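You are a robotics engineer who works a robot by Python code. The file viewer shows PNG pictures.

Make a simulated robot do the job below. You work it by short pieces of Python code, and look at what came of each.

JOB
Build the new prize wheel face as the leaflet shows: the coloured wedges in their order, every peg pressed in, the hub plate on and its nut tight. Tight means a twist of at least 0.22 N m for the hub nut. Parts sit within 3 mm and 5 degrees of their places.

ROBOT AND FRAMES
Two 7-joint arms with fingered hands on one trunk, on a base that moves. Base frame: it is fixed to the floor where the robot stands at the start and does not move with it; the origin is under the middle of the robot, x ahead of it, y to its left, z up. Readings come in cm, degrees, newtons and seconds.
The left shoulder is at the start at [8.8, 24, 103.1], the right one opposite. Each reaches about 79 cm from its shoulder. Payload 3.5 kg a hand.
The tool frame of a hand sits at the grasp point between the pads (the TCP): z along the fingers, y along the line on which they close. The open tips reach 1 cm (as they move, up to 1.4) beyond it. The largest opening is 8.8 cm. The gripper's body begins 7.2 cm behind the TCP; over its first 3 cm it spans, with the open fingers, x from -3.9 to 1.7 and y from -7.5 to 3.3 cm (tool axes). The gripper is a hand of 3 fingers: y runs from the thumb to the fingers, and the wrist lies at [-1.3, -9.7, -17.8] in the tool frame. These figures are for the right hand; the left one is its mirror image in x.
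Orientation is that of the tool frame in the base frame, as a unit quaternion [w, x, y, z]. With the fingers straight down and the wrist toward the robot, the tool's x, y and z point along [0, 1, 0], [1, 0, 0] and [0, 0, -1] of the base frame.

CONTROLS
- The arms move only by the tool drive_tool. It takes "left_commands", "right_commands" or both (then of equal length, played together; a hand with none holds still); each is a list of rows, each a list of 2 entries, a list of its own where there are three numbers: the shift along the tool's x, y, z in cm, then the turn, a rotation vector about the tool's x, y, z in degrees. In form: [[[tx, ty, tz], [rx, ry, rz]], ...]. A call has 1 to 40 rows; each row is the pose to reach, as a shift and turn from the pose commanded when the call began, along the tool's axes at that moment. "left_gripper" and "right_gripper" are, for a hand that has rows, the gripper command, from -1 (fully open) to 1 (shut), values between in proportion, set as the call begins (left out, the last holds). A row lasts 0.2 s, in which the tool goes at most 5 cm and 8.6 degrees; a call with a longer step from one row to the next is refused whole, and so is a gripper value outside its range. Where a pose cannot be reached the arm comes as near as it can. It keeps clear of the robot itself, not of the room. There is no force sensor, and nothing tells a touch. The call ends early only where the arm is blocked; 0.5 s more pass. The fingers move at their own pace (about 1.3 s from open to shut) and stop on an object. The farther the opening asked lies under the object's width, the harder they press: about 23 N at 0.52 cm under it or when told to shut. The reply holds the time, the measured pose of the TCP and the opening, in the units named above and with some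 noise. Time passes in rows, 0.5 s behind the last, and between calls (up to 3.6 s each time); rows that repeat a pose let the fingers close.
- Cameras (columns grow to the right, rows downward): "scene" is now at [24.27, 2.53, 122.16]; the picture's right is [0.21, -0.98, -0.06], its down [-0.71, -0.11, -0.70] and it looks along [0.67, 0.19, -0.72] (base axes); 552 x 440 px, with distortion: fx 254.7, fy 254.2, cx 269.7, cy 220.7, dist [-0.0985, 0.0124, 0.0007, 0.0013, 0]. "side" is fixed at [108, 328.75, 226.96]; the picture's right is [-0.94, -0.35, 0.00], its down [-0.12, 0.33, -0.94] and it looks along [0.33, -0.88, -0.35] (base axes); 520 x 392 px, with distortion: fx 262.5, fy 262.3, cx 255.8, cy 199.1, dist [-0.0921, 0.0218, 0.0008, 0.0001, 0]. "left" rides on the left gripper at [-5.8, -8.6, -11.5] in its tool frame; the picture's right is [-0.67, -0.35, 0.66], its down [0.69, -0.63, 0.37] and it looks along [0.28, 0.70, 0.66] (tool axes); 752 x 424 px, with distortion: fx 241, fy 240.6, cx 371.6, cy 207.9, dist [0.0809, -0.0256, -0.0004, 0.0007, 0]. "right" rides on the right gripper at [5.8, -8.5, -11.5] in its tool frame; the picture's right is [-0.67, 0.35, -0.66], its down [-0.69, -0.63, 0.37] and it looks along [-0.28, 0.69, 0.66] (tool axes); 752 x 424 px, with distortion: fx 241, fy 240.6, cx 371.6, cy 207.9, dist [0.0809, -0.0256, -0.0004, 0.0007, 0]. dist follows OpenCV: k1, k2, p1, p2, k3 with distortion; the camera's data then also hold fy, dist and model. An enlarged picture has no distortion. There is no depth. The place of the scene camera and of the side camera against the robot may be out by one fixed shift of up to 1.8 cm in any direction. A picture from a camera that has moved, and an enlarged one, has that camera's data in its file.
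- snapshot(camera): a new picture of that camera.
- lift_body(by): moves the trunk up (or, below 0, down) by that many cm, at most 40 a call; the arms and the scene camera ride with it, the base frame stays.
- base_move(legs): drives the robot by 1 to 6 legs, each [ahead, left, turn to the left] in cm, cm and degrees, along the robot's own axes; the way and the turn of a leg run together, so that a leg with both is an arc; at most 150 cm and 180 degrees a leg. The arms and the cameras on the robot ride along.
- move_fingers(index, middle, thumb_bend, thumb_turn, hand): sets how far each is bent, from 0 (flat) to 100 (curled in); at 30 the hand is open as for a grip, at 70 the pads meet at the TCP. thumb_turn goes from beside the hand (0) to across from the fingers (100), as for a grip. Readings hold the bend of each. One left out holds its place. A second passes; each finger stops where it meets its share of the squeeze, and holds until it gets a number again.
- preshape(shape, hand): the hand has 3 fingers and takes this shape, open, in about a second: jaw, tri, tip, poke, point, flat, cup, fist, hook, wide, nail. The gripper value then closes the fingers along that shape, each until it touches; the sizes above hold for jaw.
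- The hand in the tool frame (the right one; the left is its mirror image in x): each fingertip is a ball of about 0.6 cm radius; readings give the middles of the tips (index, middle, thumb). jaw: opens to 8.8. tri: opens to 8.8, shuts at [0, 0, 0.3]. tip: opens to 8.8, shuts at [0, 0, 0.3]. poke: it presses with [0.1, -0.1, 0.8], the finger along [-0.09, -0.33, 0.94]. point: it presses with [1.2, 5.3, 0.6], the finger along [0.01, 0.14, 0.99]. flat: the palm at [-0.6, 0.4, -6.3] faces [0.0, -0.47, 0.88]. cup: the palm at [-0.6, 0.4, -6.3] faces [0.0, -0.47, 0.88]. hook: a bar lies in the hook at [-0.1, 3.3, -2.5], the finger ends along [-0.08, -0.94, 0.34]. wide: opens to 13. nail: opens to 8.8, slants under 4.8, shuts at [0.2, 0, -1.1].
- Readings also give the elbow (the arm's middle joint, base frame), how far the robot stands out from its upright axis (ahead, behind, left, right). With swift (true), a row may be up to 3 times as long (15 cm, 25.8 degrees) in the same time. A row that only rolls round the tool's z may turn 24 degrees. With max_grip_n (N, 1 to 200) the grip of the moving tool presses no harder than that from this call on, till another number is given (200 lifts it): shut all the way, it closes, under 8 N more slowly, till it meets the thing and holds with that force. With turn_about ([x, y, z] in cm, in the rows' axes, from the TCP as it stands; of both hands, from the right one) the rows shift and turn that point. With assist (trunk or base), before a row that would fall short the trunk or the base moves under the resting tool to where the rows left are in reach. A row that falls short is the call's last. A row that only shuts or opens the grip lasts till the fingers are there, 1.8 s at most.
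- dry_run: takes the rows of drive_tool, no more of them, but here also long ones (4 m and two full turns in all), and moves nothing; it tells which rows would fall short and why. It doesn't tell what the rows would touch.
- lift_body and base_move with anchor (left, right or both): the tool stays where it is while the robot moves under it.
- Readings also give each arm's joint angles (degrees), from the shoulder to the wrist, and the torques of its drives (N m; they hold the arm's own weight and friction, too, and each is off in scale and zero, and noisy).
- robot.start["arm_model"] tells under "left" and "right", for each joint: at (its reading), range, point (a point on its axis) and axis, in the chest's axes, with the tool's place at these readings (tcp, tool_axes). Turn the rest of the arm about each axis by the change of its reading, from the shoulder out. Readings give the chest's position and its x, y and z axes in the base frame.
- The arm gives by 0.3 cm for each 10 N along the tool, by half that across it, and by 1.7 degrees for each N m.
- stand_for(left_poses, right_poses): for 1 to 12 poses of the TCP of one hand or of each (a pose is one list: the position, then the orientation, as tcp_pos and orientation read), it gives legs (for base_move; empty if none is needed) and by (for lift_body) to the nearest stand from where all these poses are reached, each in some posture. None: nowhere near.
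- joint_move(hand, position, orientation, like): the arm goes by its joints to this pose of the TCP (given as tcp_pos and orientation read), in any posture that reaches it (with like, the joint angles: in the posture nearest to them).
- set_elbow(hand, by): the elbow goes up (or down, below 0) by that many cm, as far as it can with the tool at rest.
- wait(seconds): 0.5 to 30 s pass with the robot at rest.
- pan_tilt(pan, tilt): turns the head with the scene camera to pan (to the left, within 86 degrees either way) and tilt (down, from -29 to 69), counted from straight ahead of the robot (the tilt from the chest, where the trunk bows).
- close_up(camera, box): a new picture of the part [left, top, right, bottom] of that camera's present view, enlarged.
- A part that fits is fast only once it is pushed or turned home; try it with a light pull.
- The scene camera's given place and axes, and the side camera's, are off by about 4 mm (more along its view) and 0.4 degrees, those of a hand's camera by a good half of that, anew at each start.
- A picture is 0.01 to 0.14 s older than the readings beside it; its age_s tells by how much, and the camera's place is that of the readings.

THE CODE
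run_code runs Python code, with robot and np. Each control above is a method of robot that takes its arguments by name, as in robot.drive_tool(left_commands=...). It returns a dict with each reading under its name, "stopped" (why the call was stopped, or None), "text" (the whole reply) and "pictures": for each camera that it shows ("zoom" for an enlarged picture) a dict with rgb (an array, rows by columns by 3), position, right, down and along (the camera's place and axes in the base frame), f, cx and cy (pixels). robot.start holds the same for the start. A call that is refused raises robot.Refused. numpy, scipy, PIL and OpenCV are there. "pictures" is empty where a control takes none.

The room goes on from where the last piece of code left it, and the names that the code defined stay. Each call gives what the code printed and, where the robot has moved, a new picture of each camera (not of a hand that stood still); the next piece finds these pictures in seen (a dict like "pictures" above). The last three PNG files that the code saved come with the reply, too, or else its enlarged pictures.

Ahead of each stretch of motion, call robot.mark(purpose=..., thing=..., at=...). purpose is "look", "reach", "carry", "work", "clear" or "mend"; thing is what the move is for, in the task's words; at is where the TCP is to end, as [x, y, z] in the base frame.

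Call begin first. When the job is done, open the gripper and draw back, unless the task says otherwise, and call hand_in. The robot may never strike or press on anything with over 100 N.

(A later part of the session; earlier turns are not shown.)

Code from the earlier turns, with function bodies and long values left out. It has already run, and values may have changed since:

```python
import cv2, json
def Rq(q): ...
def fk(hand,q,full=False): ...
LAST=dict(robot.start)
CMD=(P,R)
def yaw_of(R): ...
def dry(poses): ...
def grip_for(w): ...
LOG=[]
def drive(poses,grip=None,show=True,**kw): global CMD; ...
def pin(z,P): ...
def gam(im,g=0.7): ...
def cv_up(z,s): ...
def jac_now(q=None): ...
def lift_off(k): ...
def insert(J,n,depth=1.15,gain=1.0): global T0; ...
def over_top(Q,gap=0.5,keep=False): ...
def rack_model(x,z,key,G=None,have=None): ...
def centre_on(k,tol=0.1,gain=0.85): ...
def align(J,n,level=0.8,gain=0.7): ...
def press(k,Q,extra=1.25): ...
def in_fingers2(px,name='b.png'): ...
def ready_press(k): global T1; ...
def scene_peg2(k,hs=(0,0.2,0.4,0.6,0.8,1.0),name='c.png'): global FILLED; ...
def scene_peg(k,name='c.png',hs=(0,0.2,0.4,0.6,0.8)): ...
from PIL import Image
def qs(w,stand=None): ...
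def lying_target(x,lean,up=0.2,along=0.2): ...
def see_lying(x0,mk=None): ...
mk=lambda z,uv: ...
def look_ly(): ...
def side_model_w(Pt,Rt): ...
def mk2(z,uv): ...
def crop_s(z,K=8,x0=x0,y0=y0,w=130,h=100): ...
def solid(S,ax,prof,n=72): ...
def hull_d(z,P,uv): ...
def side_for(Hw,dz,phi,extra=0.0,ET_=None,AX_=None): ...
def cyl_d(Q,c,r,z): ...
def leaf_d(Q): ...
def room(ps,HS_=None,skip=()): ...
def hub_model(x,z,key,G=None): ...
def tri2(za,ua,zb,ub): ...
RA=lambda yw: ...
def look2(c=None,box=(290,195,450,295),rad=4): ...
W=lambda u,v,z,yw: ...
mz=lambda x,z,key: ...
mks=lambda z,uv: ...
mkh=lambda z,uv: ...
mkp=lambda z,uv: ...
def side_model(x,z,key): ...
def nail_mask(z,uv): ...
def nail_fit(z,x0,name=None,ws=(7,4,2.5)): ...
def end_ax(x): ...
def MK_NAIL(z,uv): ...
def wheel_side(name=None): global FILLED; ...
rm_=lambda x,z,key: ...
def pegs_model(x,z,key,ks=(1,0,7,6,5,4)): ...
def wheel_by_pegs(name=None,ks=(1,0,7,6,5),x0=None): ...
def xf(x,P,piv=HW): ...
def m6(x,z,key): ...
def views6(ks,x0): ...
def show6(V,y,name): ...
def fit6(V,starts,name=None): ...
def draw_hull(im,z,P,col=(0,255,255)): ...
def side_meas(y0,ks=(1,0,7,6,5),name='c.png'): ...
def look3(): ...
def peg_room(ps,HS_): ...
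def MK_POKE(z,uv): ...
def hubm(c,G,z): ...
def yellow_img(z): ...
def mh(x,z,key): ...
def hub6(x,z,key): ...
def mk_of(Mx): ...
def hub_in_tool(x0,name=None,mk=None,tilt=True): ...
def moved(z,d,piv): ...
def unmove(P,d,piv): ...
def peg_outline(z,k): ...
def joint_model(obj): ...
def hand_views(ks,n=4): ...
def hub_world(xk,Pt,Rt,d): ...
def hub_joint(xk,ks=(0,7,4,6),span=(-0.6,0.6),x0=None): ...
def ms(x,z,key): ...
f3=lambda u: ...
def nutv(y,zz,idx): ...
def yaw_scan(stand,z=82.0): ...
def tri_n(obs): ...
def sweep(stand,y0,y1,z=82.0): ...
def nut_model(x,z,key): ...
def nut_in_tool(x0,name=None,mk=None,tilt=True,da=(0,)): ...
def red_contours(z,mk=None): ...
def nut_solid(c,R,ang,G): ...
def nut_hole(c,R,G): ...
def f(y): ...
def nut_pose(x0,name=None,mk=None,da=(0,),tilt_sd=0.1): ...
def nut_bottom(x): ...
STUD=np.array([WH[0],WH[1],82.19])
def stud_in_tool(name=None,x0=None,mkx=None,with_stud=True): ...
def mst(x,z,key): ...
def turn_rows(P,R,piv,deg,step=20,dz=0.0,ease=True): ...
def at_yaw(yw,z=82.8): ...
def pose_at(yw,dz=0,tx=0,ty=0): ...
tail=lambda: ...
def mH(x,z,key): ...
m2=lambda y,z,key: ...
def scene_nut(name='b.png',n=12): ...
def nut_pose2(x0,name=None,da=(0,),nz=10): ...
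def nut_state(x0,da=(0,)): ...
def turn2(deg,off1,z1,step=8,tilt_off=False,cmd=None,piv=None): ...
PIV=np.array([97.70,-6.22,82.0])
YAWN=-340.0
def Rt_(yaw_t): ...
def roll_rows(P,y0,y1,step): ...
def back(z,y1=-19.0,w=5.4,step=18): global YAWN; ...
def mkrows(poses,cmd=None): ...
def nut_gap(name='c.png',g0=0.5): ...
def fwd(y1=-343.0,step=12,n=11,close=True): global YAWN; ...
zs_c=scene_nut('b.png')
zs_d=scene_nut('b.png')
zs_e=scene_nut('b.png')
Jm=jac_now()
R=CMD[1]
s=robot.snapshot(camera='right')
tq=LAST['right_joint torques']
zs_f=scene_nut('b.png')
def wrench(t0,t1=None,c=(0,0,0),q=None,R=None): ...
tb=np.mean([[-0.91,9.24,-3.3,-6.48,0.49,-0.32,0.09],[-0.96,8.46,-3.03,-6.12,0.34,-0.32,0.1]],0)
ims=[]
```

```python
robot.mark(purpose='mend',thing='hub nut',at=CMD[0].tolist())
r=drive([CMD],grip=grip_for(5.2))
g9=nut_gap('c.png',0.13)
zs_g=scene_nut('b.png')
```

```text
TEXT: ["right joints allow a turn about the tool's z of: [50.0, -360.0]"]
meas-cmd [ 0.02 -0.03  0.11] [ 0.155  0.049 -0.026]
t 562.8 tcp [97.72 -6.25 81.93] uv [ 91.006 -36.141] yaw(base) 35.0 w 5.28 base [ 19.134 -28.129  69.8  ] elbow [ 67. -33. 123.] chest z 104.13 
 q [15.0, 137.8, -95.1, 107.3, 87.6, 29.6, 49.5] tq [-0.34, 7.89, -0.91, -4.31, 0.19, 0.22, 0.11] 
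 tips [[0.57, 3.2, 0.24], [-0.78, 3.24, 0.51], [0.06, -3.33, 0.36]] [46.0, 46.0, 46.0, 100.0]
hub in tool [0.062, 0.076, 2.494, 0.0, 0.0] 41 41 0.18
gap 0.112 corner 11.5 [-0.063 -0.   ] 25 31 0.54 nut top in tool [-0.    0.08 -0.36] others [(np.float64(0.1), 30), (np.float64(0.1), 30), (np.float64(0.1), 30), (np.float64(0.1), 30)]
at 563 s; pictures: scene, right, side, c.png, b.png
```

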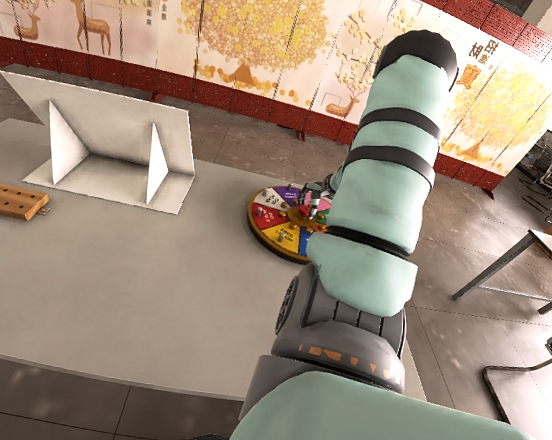

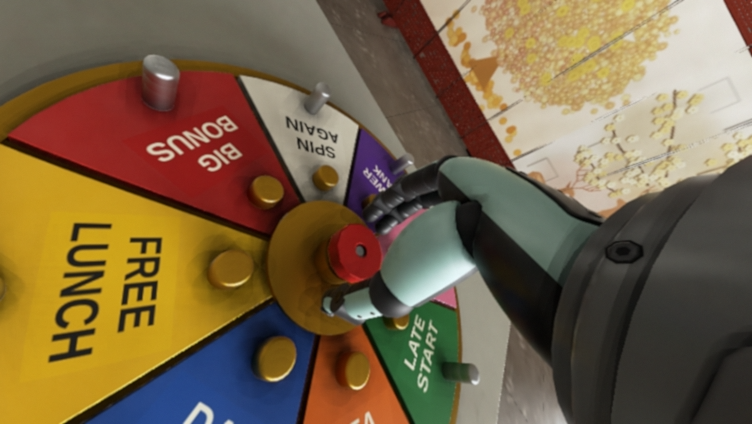

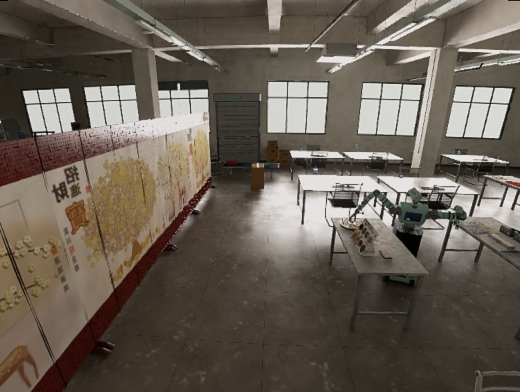

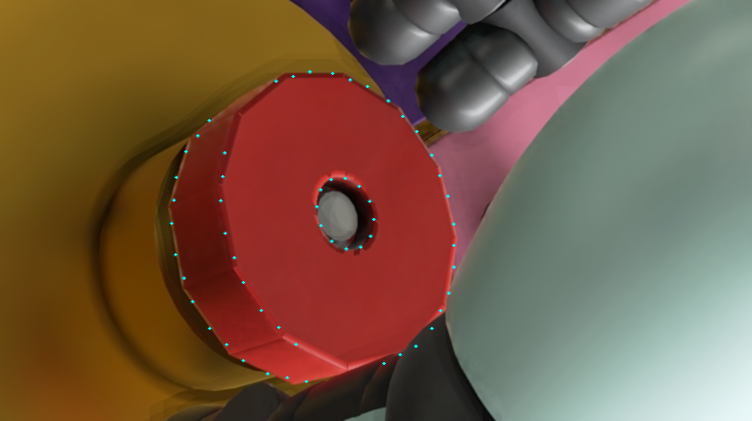

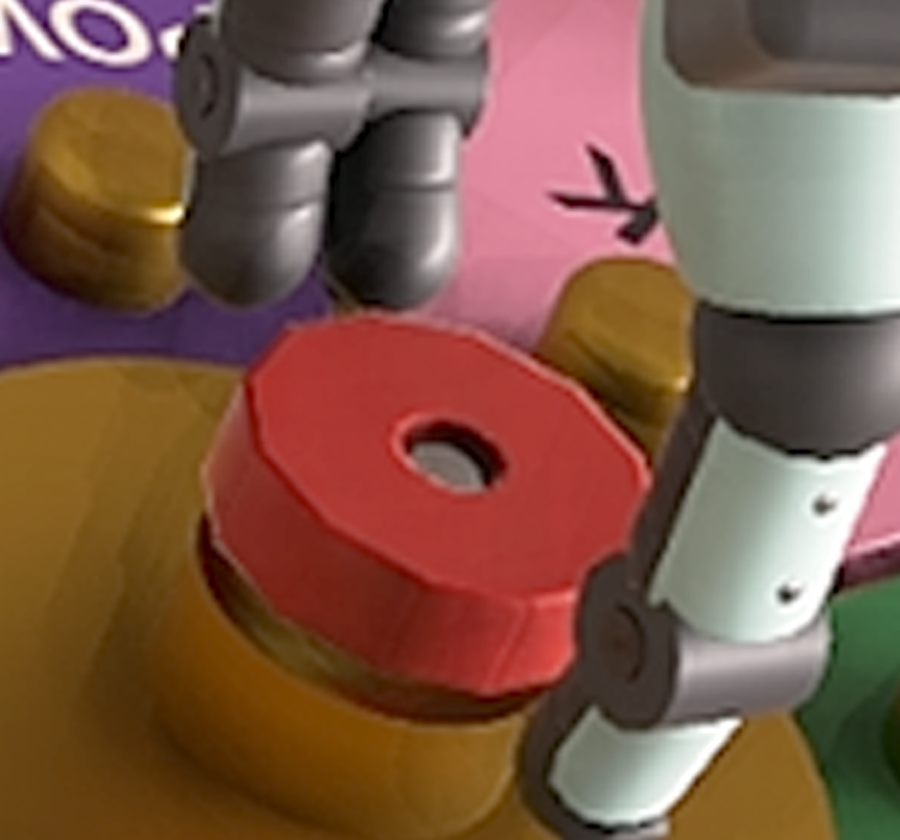

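```python
OFF=np.array([-0.35,0.03,0])
def pose_on(yaw,z,off=OFF):
    R=Rt_(yaw); P=np.r_[PIV[:2],z]-R@off; return P,R
zc=81.68; P=np.r_[PIV[:2],zc]
ps=[(P,Rt_(YAWN))]+roll_rows(P,YAWN,-132,18)[:-1]
y_last=-343+(211)*(1-0.5/(len(ps)-1)); print(y_last)
ps=[(P,Rt_(YAWN+6))]+[(P,Rt_(y)) for y in np.linspace(YAWN+6,-132,13)[1:]]+[pose_on(-124,zc,OFF*0.6),pose_on(-120,zc)]
t=dry(ps); print(t); assert 'every' in t
robot.mark(purpose='reach',thing='hub nut',at=ps[-1][0].tolist())
r=drive(ps); YAWN=-120.0
TB_open=LAST['right_joint torques']
g10=nut_gap('c.png',0.13)
zs_h=scene_nut('b.png')
```

```text
-140.79166666666666
every row is in reach
TEXT: ["right joints allow a turn about the tool's z of: [270.0, -230.0]"]
meas-cmd [ 0.071 -0.107 -0.02 ] [0.    0.    0.294]
t 566.9 tcp [98.12 -6.37 81.66] uv [ 91.349 -36.379] yaw(base) -101.7 w 5.15 base [ 19.14  -28.142  69.8  ] elbow [ 72. -34. 116.] chest z 104.13 
 q [31.6, 120.0, -75.7, 75.7, -87.7, 99.1, -61.7] tq [2.18, 9.64, 2.32, -4.29, -0.1, 0.15, 0.13] 
 tips [[0.57, 3.2, 0.24], [-0.78, 3.24, 0.51], [-0.02, -3.22, 0.11]] [46.0, 46.0, 47.0, 100.0]
hub in tool [-0.368, 0.019, 2.266, 0.001, -0.001] 35 35 0.22
gap 0.104 corner 16.4 [ 0.106 -0.   ] 24 32 0.58 nut top in tool [-0.27  0.03 -0.58] others [(np.float64(0.1), 16), (np.float64(0.11), 16), (np.float64(0.11), 12), (np.float64(0.0), 24)]
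at 567 s; pictures: scene, right, side, c.png, b.png
```

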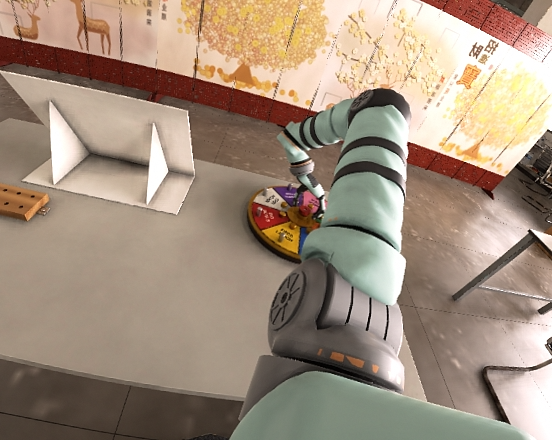

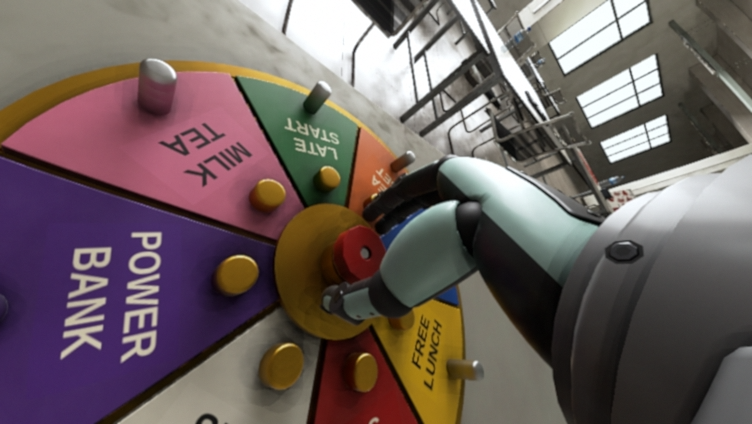

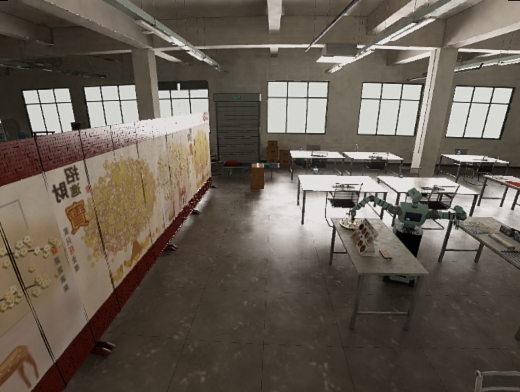

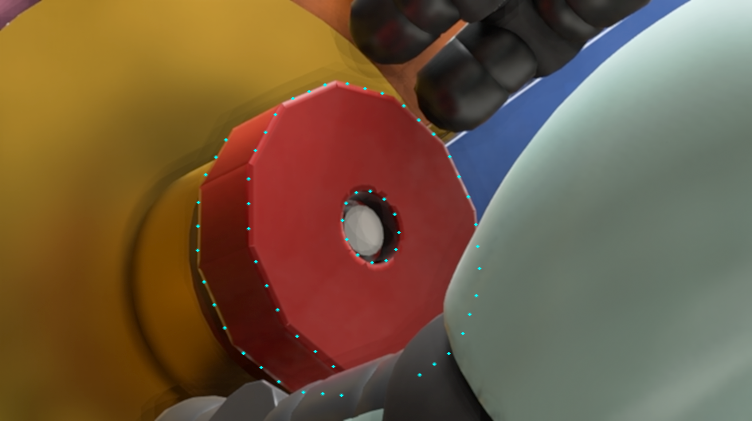

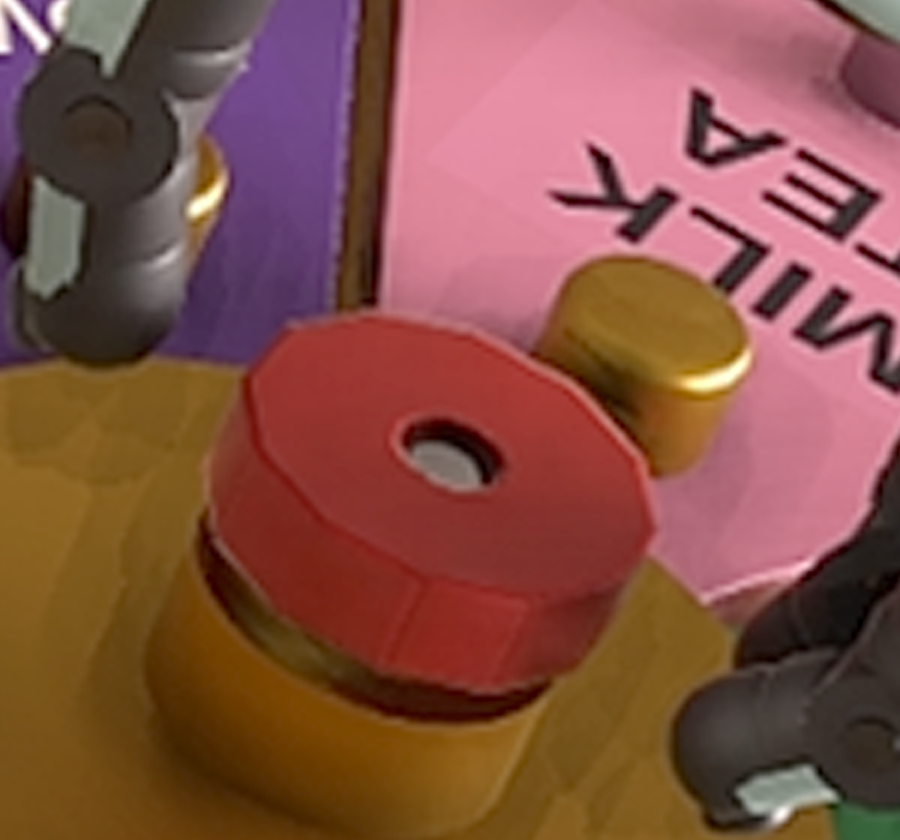

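```python
robot.mark(purpose='work',thing='hub nut',at=CMD[0].tolist())
drive([CMD],grip=grip_for(2.3),max_grip_n=11,show=False); print(LAST['right_grip_width'],LAST['right_fingertips'],LAST['right_joint torques'])
TB_grip=LAST['right_joint torques']
ps=[pose_on(y,zc) for y in (-124,-128,-132)]
r=drive(ps); YAWN=-132.0
wrench(TB_open,c=(-0.3,0,0)); wrench(TB_grip,c=(-0.3,0,0))
g11=nut_gap('c.png',0.1)
zs_i=scene_nut('b.png')
```

```text
TEXT: ["right joints allow a turn about the tool's z of: [270.0, -230.0]"]
3.06 [[0.47, 2.02, 0.33], [-0.86, 2.12, 0.34], [0.05, -2.14, 0.29]] [1.66, 9.49, 1.74, -4.58, -0.22, 0.2, 0.13]
TEXT: ["right joints allow a turn about the tool's z of: [260.0, -240.0]"]
meas-cmd [0.088 0.005 0.08 ] [-0.088  0.136  0.234]
t 569.1 tcp [98.12 -6.33 81.76] uv [ 91.362 -36.341] yaw(base) -113.8 w 2.79 base [ 19.14  -28.142  69.8  ] elbow [ 72. -34. 114.] chest z 104.01 
 q [30.7, 117.0, -75.4, 68.5, -85.1, 106.7, -60.2] tq [1.16, 9.31, 1.36, -3.45, 0.21, 0.94, 0.18] 
 tips [[0.6, 1.88, 0.3], [-0.86, 2.12, 0.34], [-0.19, -2.07, 0.27]] [58.0, 56.0, 57.0, 100.0]
F [-2.7  3.5 -0.4] M [ 0.006 -0.008  0.135] twist sd 0.06 res [-0.34  0.13 -0.17 -0.16  0.02 -0.01 -0.  ]
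F [-3.   2.4 -0.6] M [ 0.005 -0.001  0.147] twist sd 0.06 res [-0.23  0.24 -0.04  0.22  0.01 -0.01  0.  ]
hub in tool [-0.421, 0.126, 2.28, 0.001, 0.001] 34 35 0.25
gap 0.081 corner 27.6 [ 0.1 -0. ] 18 28 0.67 nut top in tool [-0.33  0.15 -0.54] others [(np.float64(0.07), 28), (np.float64(0.08), 28), (np.float64(0.08), 10), (np.float64(-0.02), 2)]
at 569 s; pictures: scene, right, side, c.png, b.png
```

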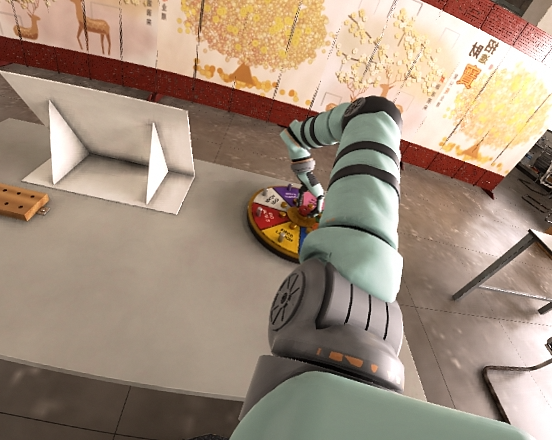

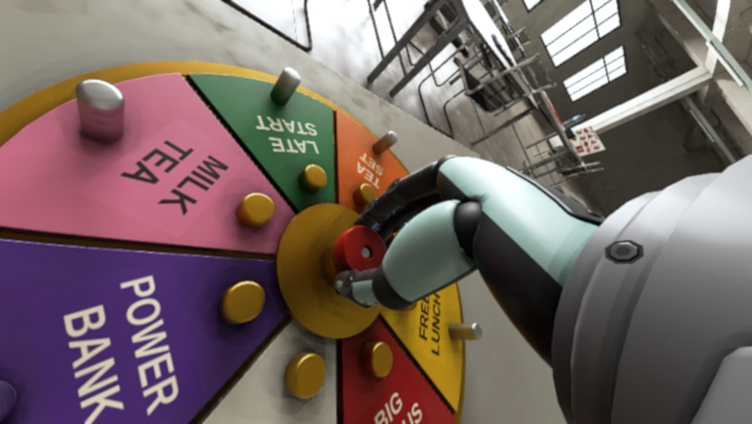

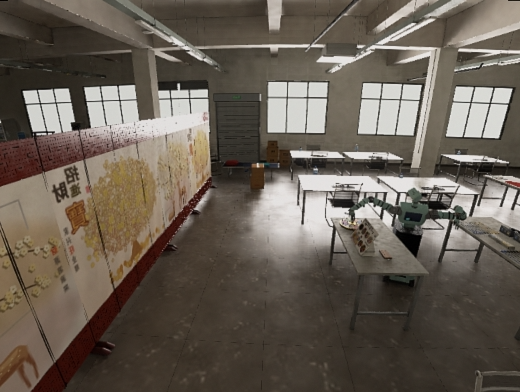

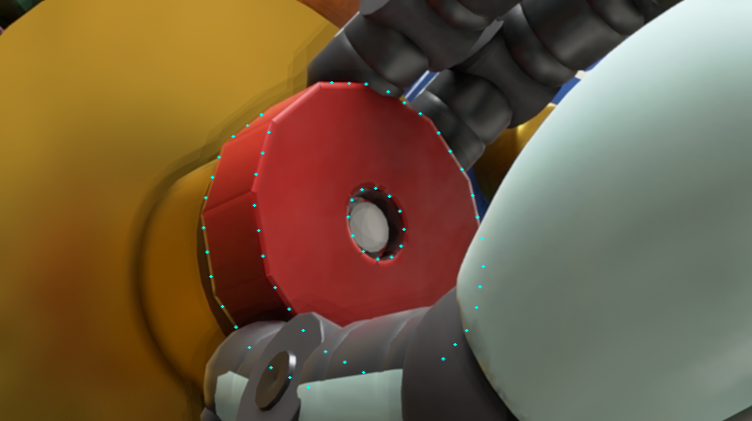

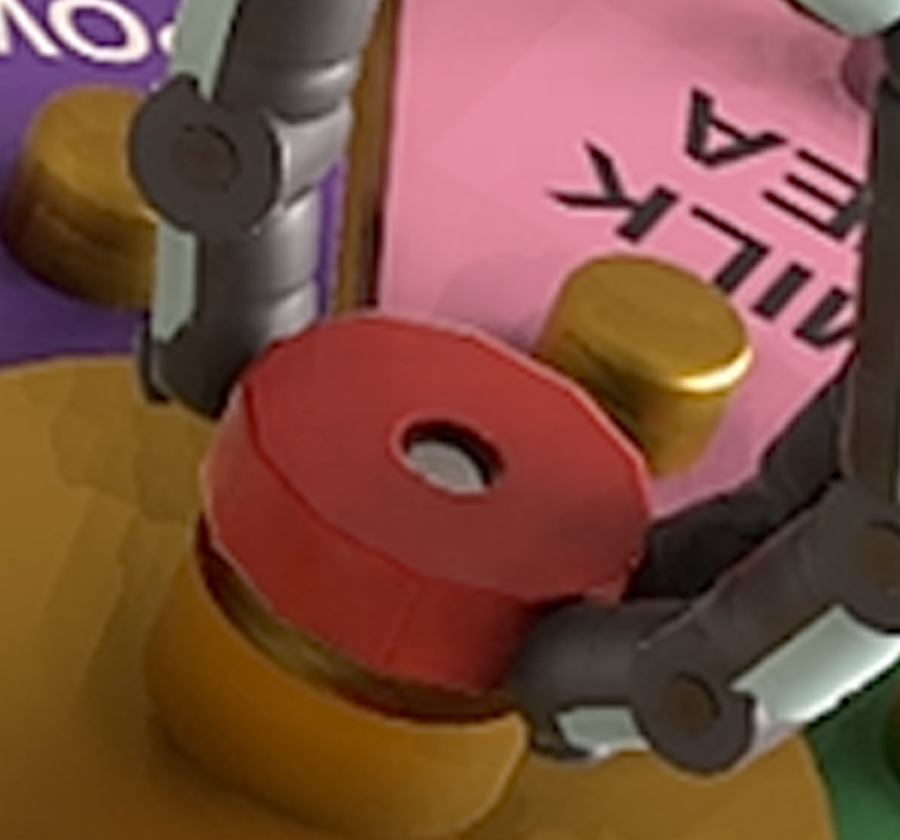

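```python
robot.mark(purpose='work',thing='hub nut',at=pose_on(-142,zc)[0].tolist())
drive([CMD],grip=grip_for(1.6),max_grip_n=24,show=False); print(LAST['right_grip_width'],LAST['right_fingertips'],LAST['right_joint torques'],LAST['time_s'])
wrench(TB_open,c=(-0.35,0.1,0))
ps=[pose_on(y,zc) for y in (-135,-138.5,-142)]
r=drive(ps); YAWN=-142.0
wrench(TB_open,c=(-0.35,0.1,0)); wrench(TB_grip,c=(-0.35,0.1,0))
g12=nut_gap('c.png',0.1)
zs_j=scene_nut('b.png')
```

```text
TEXT: ["right joints allow a turn about the tool's z of: [260.0, -240.0]"]
2.52 [[0.54, 1.76, 0.35], [-1.01, 1.97, 0.29], [0.14, -1.9, 0.24]] [2.33, 8.65, 2.96, -3.26, 0.74, 1.33, 0.08] 569.8
F [-5.8  2.2 -1.7] M [-0.006 -0.002  0.119] twist sd 0.06 res [-0.13 -0.43  0.37 -0.46 -0.02  0.03 -0.  ]
TEXT: ["right joints allow a turn about the tool's z of: [250.0, -250.0]"]
meas-cmd [ 0.243 -0.209 -0.02 ] [-0.21  -0.295  0.645]
t 570.8 tcp [98.25 -6.6  81.66] uv [ 91.402 -36.638] yaw(base) -123.4 w 2.36 base [ 19.14  -28.142  69.8  ] elbow [ 73. -34. 113.] chest z 104.12 
 q [29.9, 114.9, -75.8, 63.0, -82.4, 111.7, -58.1] tq [3.74, 8.31, 4.74, -2.26, 1.58, 2.02, 0.05] 
 tips [[0.46, 1.76, 0.15], [-1.01, 1.97, 0.29], [-0.12, -1.87, 0.15]] [61.0, 57.0, 60.0, 100.0]
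F [-10.    2.1  -3. ] M [-0.009  0.007  0.217] twist sd 0.07 res [-0.04 -0.38  0.74 -0.16 -0.06  0.04  0.  ]
F [-10.4   0.9  -3.1] M [-0.009  0.014  0.232] twist sd 0.07 res [ 0.09 -0.25  0.9   0.22 -0.07  0.03  0.  ]
hub in tool [-0.722, 0.099, 2.237, -0.0, 0.001] 35 35 0.15
gap 0.056 corner 6.7 [ 0.09 -0.  ] 17 26 0.71 nut top in tool [-0.62  0.11 -0.56] others [(np.float64(0.06), 7), (np.float64(0.06), 7), (np.float64(0.06), 7), (np.float64(0.05), 23)]
at 571 s; pictures: scene, right, side, c.png, b.png
```

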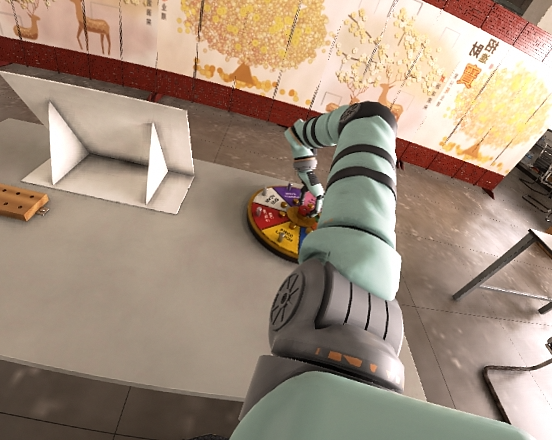

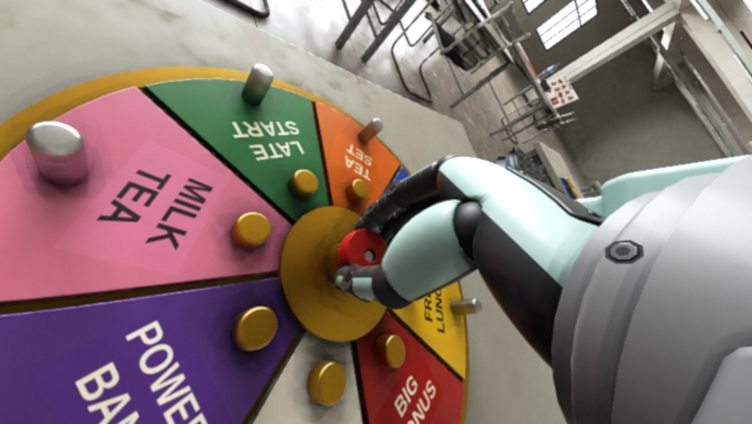

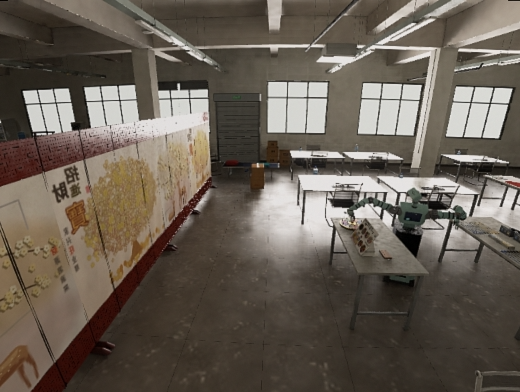

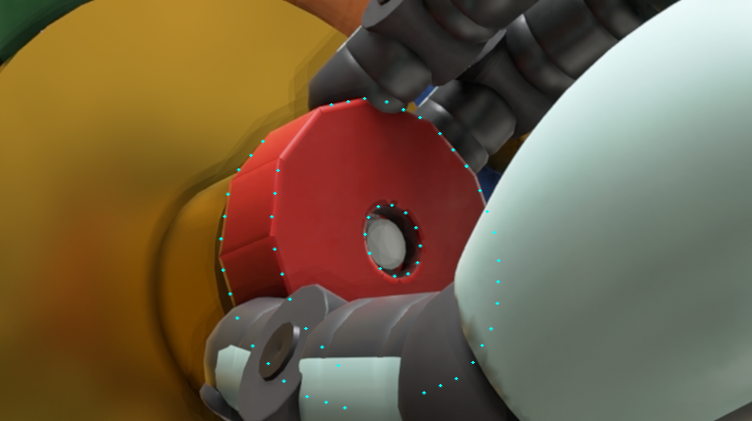

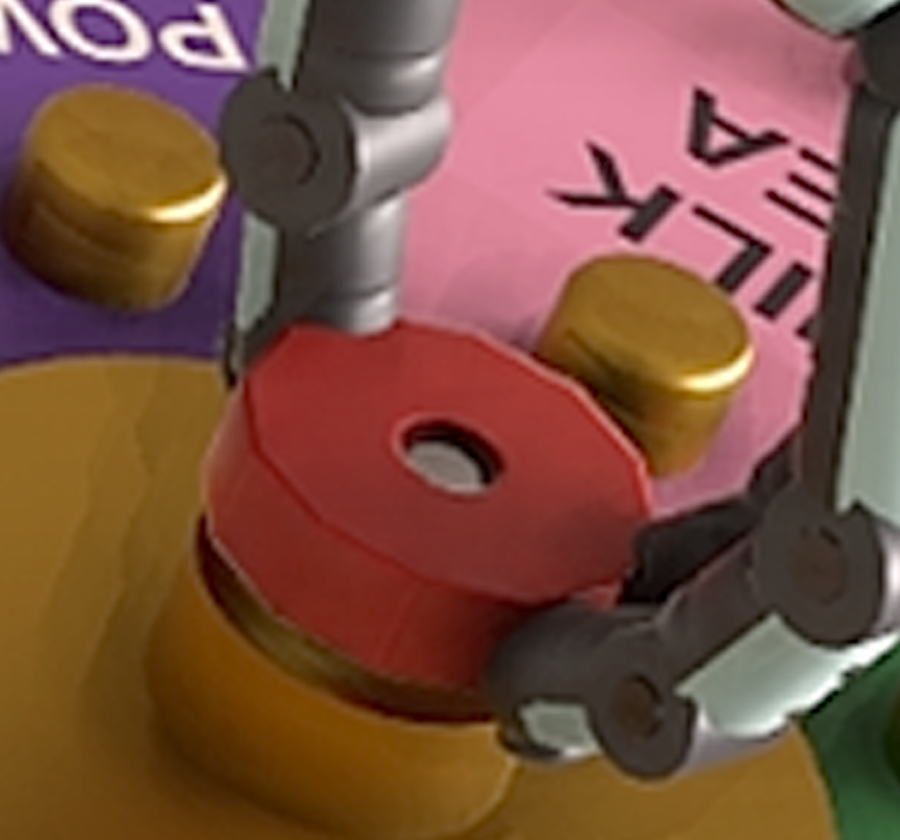

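```python
ps=[pose_on(y,zc,np.array([ox,0.03,0])) for y,ox in ((-145,-0.28),(-148.5,-0.2),(-152,-0.12))]
robot.mark(purpose='work',thing='hub nut',at=ps[-1][0].tolist())
r=drive(ps); YAWN=-152.0
wrench(TB_open,c=(-0.5,0.1,0)); wrench(TB_grip,c=(-0.5,0.1,0))
g13=nut_gap('c.png',0.1)
zs_k=scene_nut('b.png')
```

```text
TEXT: ["right joints allow a turn about the tool's z of: [240.0, -260.0]"]
meas-cmd [ 0.553 -0.368 -0.09 ] [-0.427 -0.446  0.674]
t 571.9 tcp [98.36 -6.65 81.59] uv [ 91.491 -36.719] yaw(base) -133.3 w 2.32 base [ 19.14  -28.142  69.8  ] elbow [ 73. -33. 112.] chest z 104.1 
 q [29.1, 113.2, -76.6, 58.2, -79.1, 116.2, -55.2] tq [5.56, 7.77, 6.07, -0.37, 2.77, 3.44, 0.04] 
 tips [[0.63, 1.61, 0.22], [-0.97, 1.97, 0.44], [-0.42, -1.86, 0.21]] [62.0, 57.0, 60.0, 100.0]
F [-16.6   5.8  -5.1] M [-0.007  0.014  0.4  ] twist sd 0.07 res [ 0.4  -0.2   0.69  0.26 -0.11  0.05  0.  ]
F [-17.1   4.7  -5.1] M [-0.007  0.019  0.419] twist sd 0.07 res [ 0.55 -0.07  0.88  0.66 -0.14  0.03  0.  ]
hub in tool [-0.766, 0.143, 2.238, 0.0, 0.001] 34 34 0.16
gap 0.040 corner 16.0 [ 0.081 -0.   ] 18 26 0.56 nut top in tool [-0.66  0.15 -0.54] others [(np.float64(0.04), 6), (np.float64(0.04), 1), (np.float64(0.03), 17), (np.float64(0.05), 16)]
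at 572 s; pictures: scene, right, side, c.png, b.png
```

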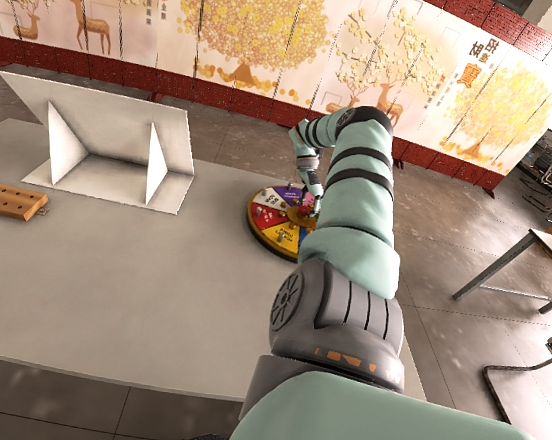

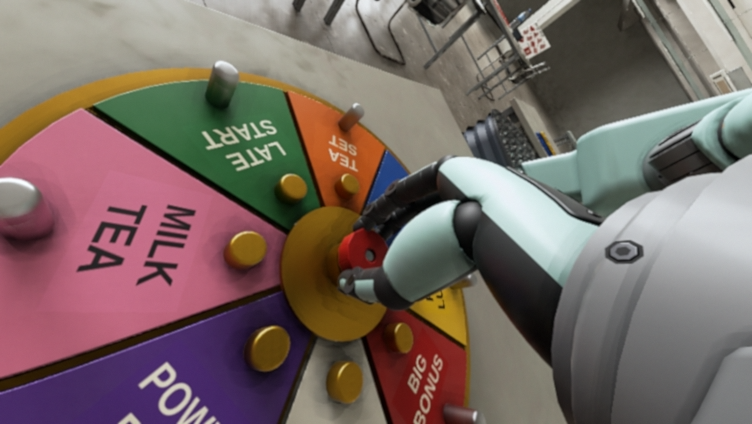

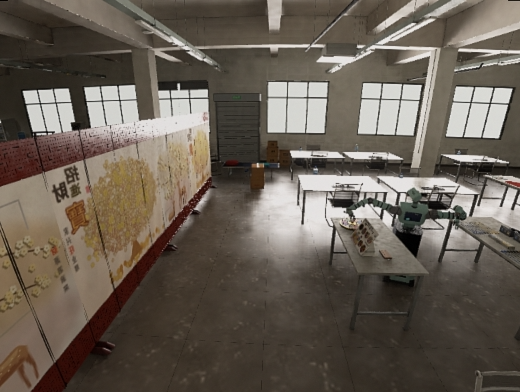

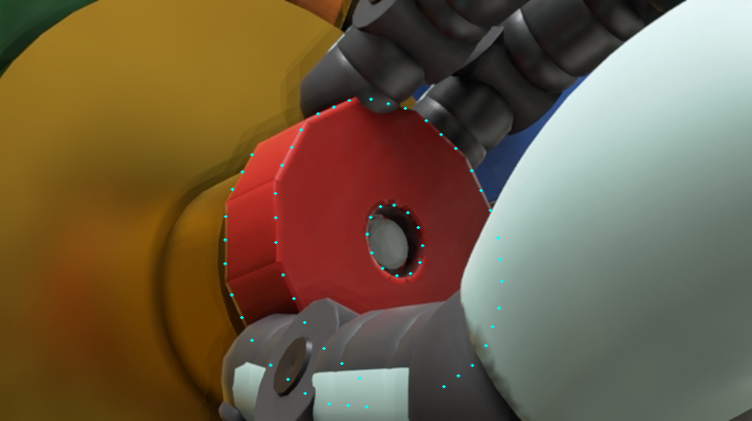

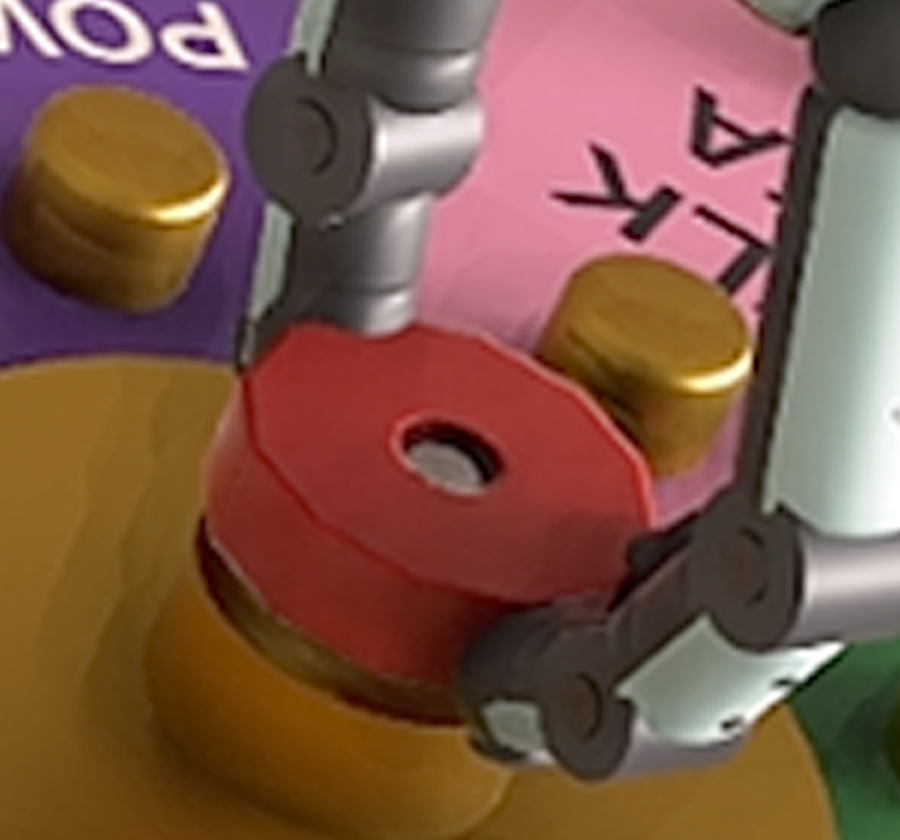

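```python
T_tight=np.array(LAST['right_joint torques']); q_tight=np.array(LAST['right_joint angles']); R_tight=Rq(LAST['right_orientation'])
def grav_feat(q,chest):
    P,R,pts,axs=fk('right',np.array(q),True); g=np.array(chest)@np.array([0,0,1.0]); F=np.zeros((7,0)); cols=[]
    # point masses: at joint points 3..6 and hand (3 offsets + wrist)
    def col(p,first_n):
        return np.array([axs[i]@np.cross((p-pts[i])/100,g) if i<first_n else 0 for i in range(7)])
    cols=[col(pts[3],3),col(pts[3]+axs[3]*5,3)-col(pts[3],3),col(pts[5],4),col(pts[5]+axs[3]*5,4)-col(pts[5],4),col(pts[6],6),col(P,7)]
    cols+=[col(P+R[:,k]*10,7)-col(P,7) for k in range(3)]
    cols+=[col(pts[5]+axs[5]*5,5)-col(pts[5],5),col(pts[6]+axs[6]*5,6)-col(pts[6],6)]
    return np.array(cols).T
Ls=[L['r'] for L in LOG if 'right_joint torques' in L['r']]
Fs=np.array([grav_feat(r_['right_joint angles'],r_['chest axes']) for r_ in Ls]); Ts=np.array([r_['right_joint torques'] for r_ in Ls]); print(Fs.shape)
from scipy.optimize import least_squares
sg=np.array([.7,.7,.7,.6,.08,.08,.04]); nf=Fs.shape[2]
def resf(p): return np.r_[(((Fs@p[:nf])*(1+p[nf:nf+7])+p[nf+7:]-Ts)/sg).ravel(),p[nf:nf+7]/0.03,p[:nf]/100]
sol=least_squares(resf,np.zeros(nf+14),loss='cauchy'); pg=sol.x; print(pg.round(2))
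E=(Fs@pg[:nf])*(1+pg[nf:nf+7])+pg[nf+7:]-Ts; print('mad',(1.48*np.median(np.abs(E),0)).round(3))
def gbase(r_): return (grav_feat(r_['right_joint angles'],r_['chest axes'])@pg[:nf])*(1+pg[nf:nf+7])+pg[nf+7:]
for r_ in Ls[-14:]:
    print(r_['time_s'],r_['right_grip_width'],end=' '); wrench(gbase(r_),r_['right_joint torques'],c=(-0.6,0.1,0) if r_['time_s']>570 else (0,0,0),q=np.array(r_['right_joint angles']),R=Rq(r_['right_orientation']))
ims=[]
for z in (zs_h,zs_i,zs_j,zs_k):
    z4=cv_up(z,4); c_=pin(z4,STUD+[0,0.2,0.3])[0].astype(int)
    ims.append(gam(z4['rgb'],0.7)[c_[1]-110:c_[1]+260,c_[0]-230:c_[0]+170])
Image.fromarray(cv2.resize(np.vstack([np.hstack(ims[:2]),np.hstack(ims[2:])]),None,fx=1.4,fy=1.4,interpolation=cv2.INTER_CUBIC)).save('a.png')
```

```text
(250, 7, 11)
[28.01 -3.31 11.99 -3.32  7.16  2.7   0.07 -0.95 -2.86  0.24 -1.42 -0.04 -0.46  0.02  0.01 -0.01  0.32 -0.    0.1  -0.34 -0.34 -0.08  0.1  -0.08  0.09]
mad [0.509 0.325 0.27  0.36  0.06  0.088 0.025]
540.7 5.15 F [ 0.   0.4 -0.3] M [-0.001 -0.009  0.03 ] twist sd 0.06 res [-0.01 -0.11  0.39  0.02  0.    0.01 -0.  ]
541.8 3.13 F [-0.3  0.7 -1.3] M [0.016 0.004 0.002] twist sd 0.06 res [-0.01 -0.01 -0.09 -0.79  0.05 -0.02 -0.01]
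547.9 2.8 F [-3.8 -0.3 -0.7] M [0.022 0.006 0.089] twist sd 0.06 res [ 0.8  -0.09 -0.13 -1.21 -0.06 -0.03  0.02]
553.5 5.09 F [ 0.4  0.3 -0.6] M [-0.001 -0.001  0.007] twist sd 0.06 res [ 0.55  0.03 -0.22  0.02 -0.    0.   -0.  ]
554.5 3.05 F [-0.4  4.7  1.5] M [ 0.003 -0.009  0.013] twist sd 0.06 res [ 0.28 -0.11  0.25 -0.22  0.02  0.01 -0.01]
558.6 2.77 F [-4.7  0.7 -1.5] M [0.001 0.007 0.072] twist sd 0.07 res [ 0.05 -0.13  0.49 -0.21 -0.02  0.    0.  ]
561.4 2.49 F [15.4  0.9 -1.2] M [-0.018 -0.013  0.012] twist sd 0.08 res [ 0.22  0.29 -0.02  1.63  0.06  0.   -0.04]
562.8 5.28 F [ 0.1 -0.1  0.1] M [ 0.011 -0.002 -0.017] twist sd 0.06 res [ 0.28  0.05  0.19 -0.34 -0.02 -0.01  0.01]
566.9 5.15 F [-0.1  0.1 -0.4] M [0.002 0.003 0.014] twist sd 0.06 res [ 0.08  0.15 -0.1   0.2   0.   -0.    0.  ]
568.0 3.06 F [ 0.1  1.3 -0.1] M [ 0.003 -0.005  0.001] twist sd 0.06 res [-0.01  0.03 -0.18 -0.14  0.01 -0.   -0.  ]
569.1 2.79 F [-2.8  3.8 -0.3] M [ 0.003 -0.001  0.131] twist sd 0.06 res [-0.22  0.16  0.    0.13  0.01 -0.01  0.  ]
569.8 2.52 F [-5.9  2.5 -1.6] M [-0.01   0.005  0.121] twist sd 0.06 res [-0.   -0.4   0.53 -0.17 -0.03  0.03  0.  ]
570.8 2.36 F [-10.    2.4  -2.6] M [-0.013  0.018  0.232] twist sd 0.06 res [ 0.17 -0.4   1.14  0.21 -0.09  0.05  0.  ]
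571.9 2.32 F [-16.6   6.   -4.3] M [-0.011  0.026  0.416] twist sd 0.07 res [ 0.72 -0.24  1.31  0.73 -0.19  0.06  0.01]
at 572 s; pictures: a.png
```

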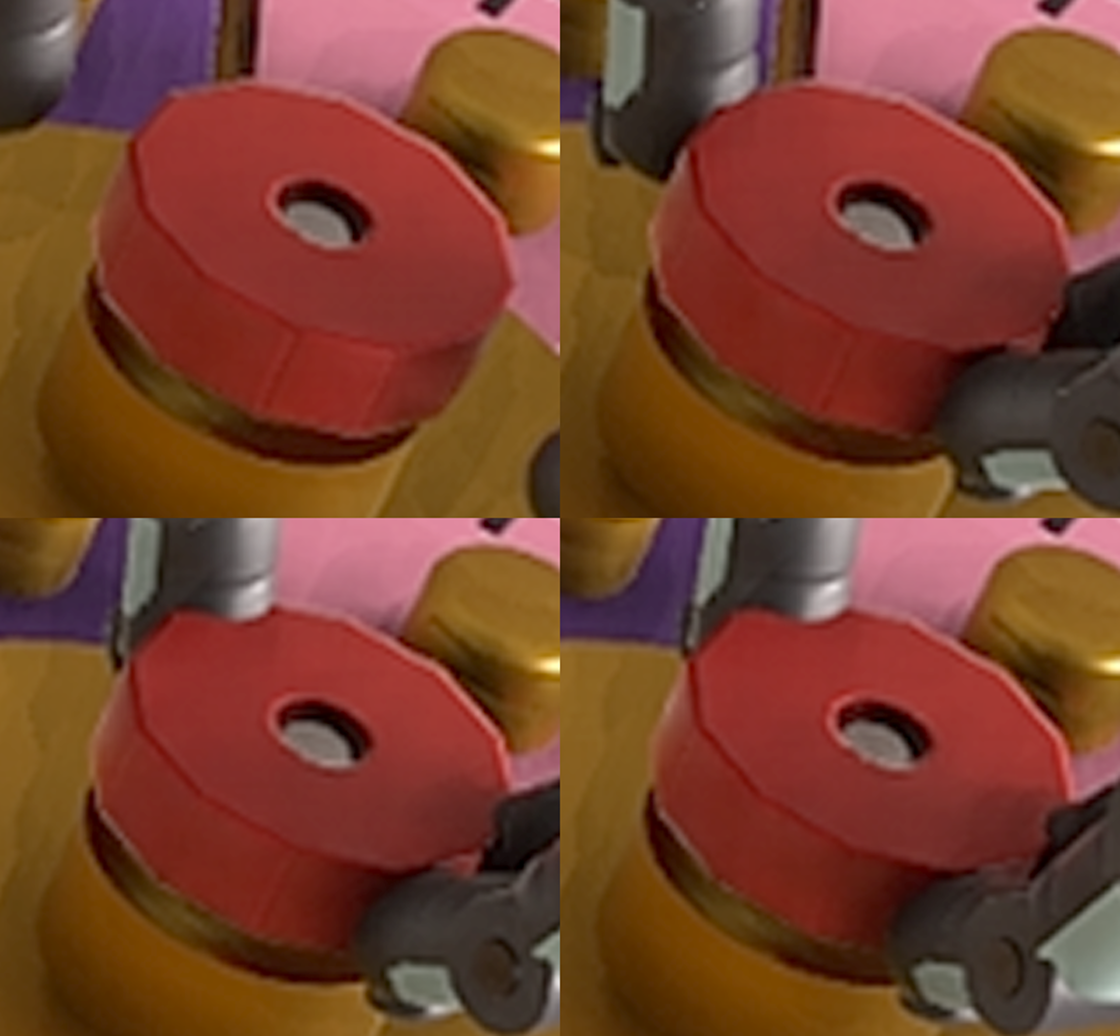

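```python
ps=[pose_on(y,zc,np.array([-0.13,0.03,0])) for y in (-154.5,-157)]
robot.mark(purpose='work',thing='hub nut',at=ps[-1][0].tolist())
r=drive(ps); YAWN=-157.0
T_tight=np.array(LAST['right_joint torques']); q_tight=np.array(LAST['right_joint angles']); R_tight=Rq(LAST['right_orientation'])
wrench(gbase(LAST),c=(-0.65,0.1,0))
g14=nut_gap('c.png',0.1)
zs_l=scene_nut('b.png')
```

```text
TEXT: ["right joints allow a turn about the tool's z of: [230.0, -270.0]"]
meas-cmd [ 0.412 -0.242 -0.06 ] [-0.209  0.095  0.947]
t 572.6 tcp [98.22 -6.54 81.62] uv [ 91.392 -36.572] yaw(base) -138.1 w 2.32 base [ 19.14  -28.142  69.8  ] elbow [ 74. -33. 112.] chest z 104.1 
 q [28.6, 112.1, -77.1, 55.4, -77.1, 118.8, -54.6] tq [5.98, 7.84, 6.64, -1.1, 2.99, 3.34, 0.05] 
 tips [[0.63, 1.61, 0.22], [-0.97, 1.97, 0.44], [-0.16, -1.81, 0.23]] [62.0, 57.0, 60.0, 100.0]
F [-16.7   4.9  -3.7] M [-0.008  0.021  0.451] twist sd 0.07 res [ 0.5  -0.24  1.34  0.41 -0.17  0.05  0.  ]
hub in tool [-0.703, 0.147, 2.241, 0.0, 0.001] 35 35 0.17
gap 0.032 corner 16.2 [ 0.087 -0.   ] 17 26 0.68 nut top in tool [-0.61  0.16 -0.53] others [(np.float64(0.03), 17), (np.float64(0.03), 20), (np.float64(0.03), 24), (np.float64(0.03), 17)]
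at 573 s; pictures: scene, right, side, c.png, b.png
```

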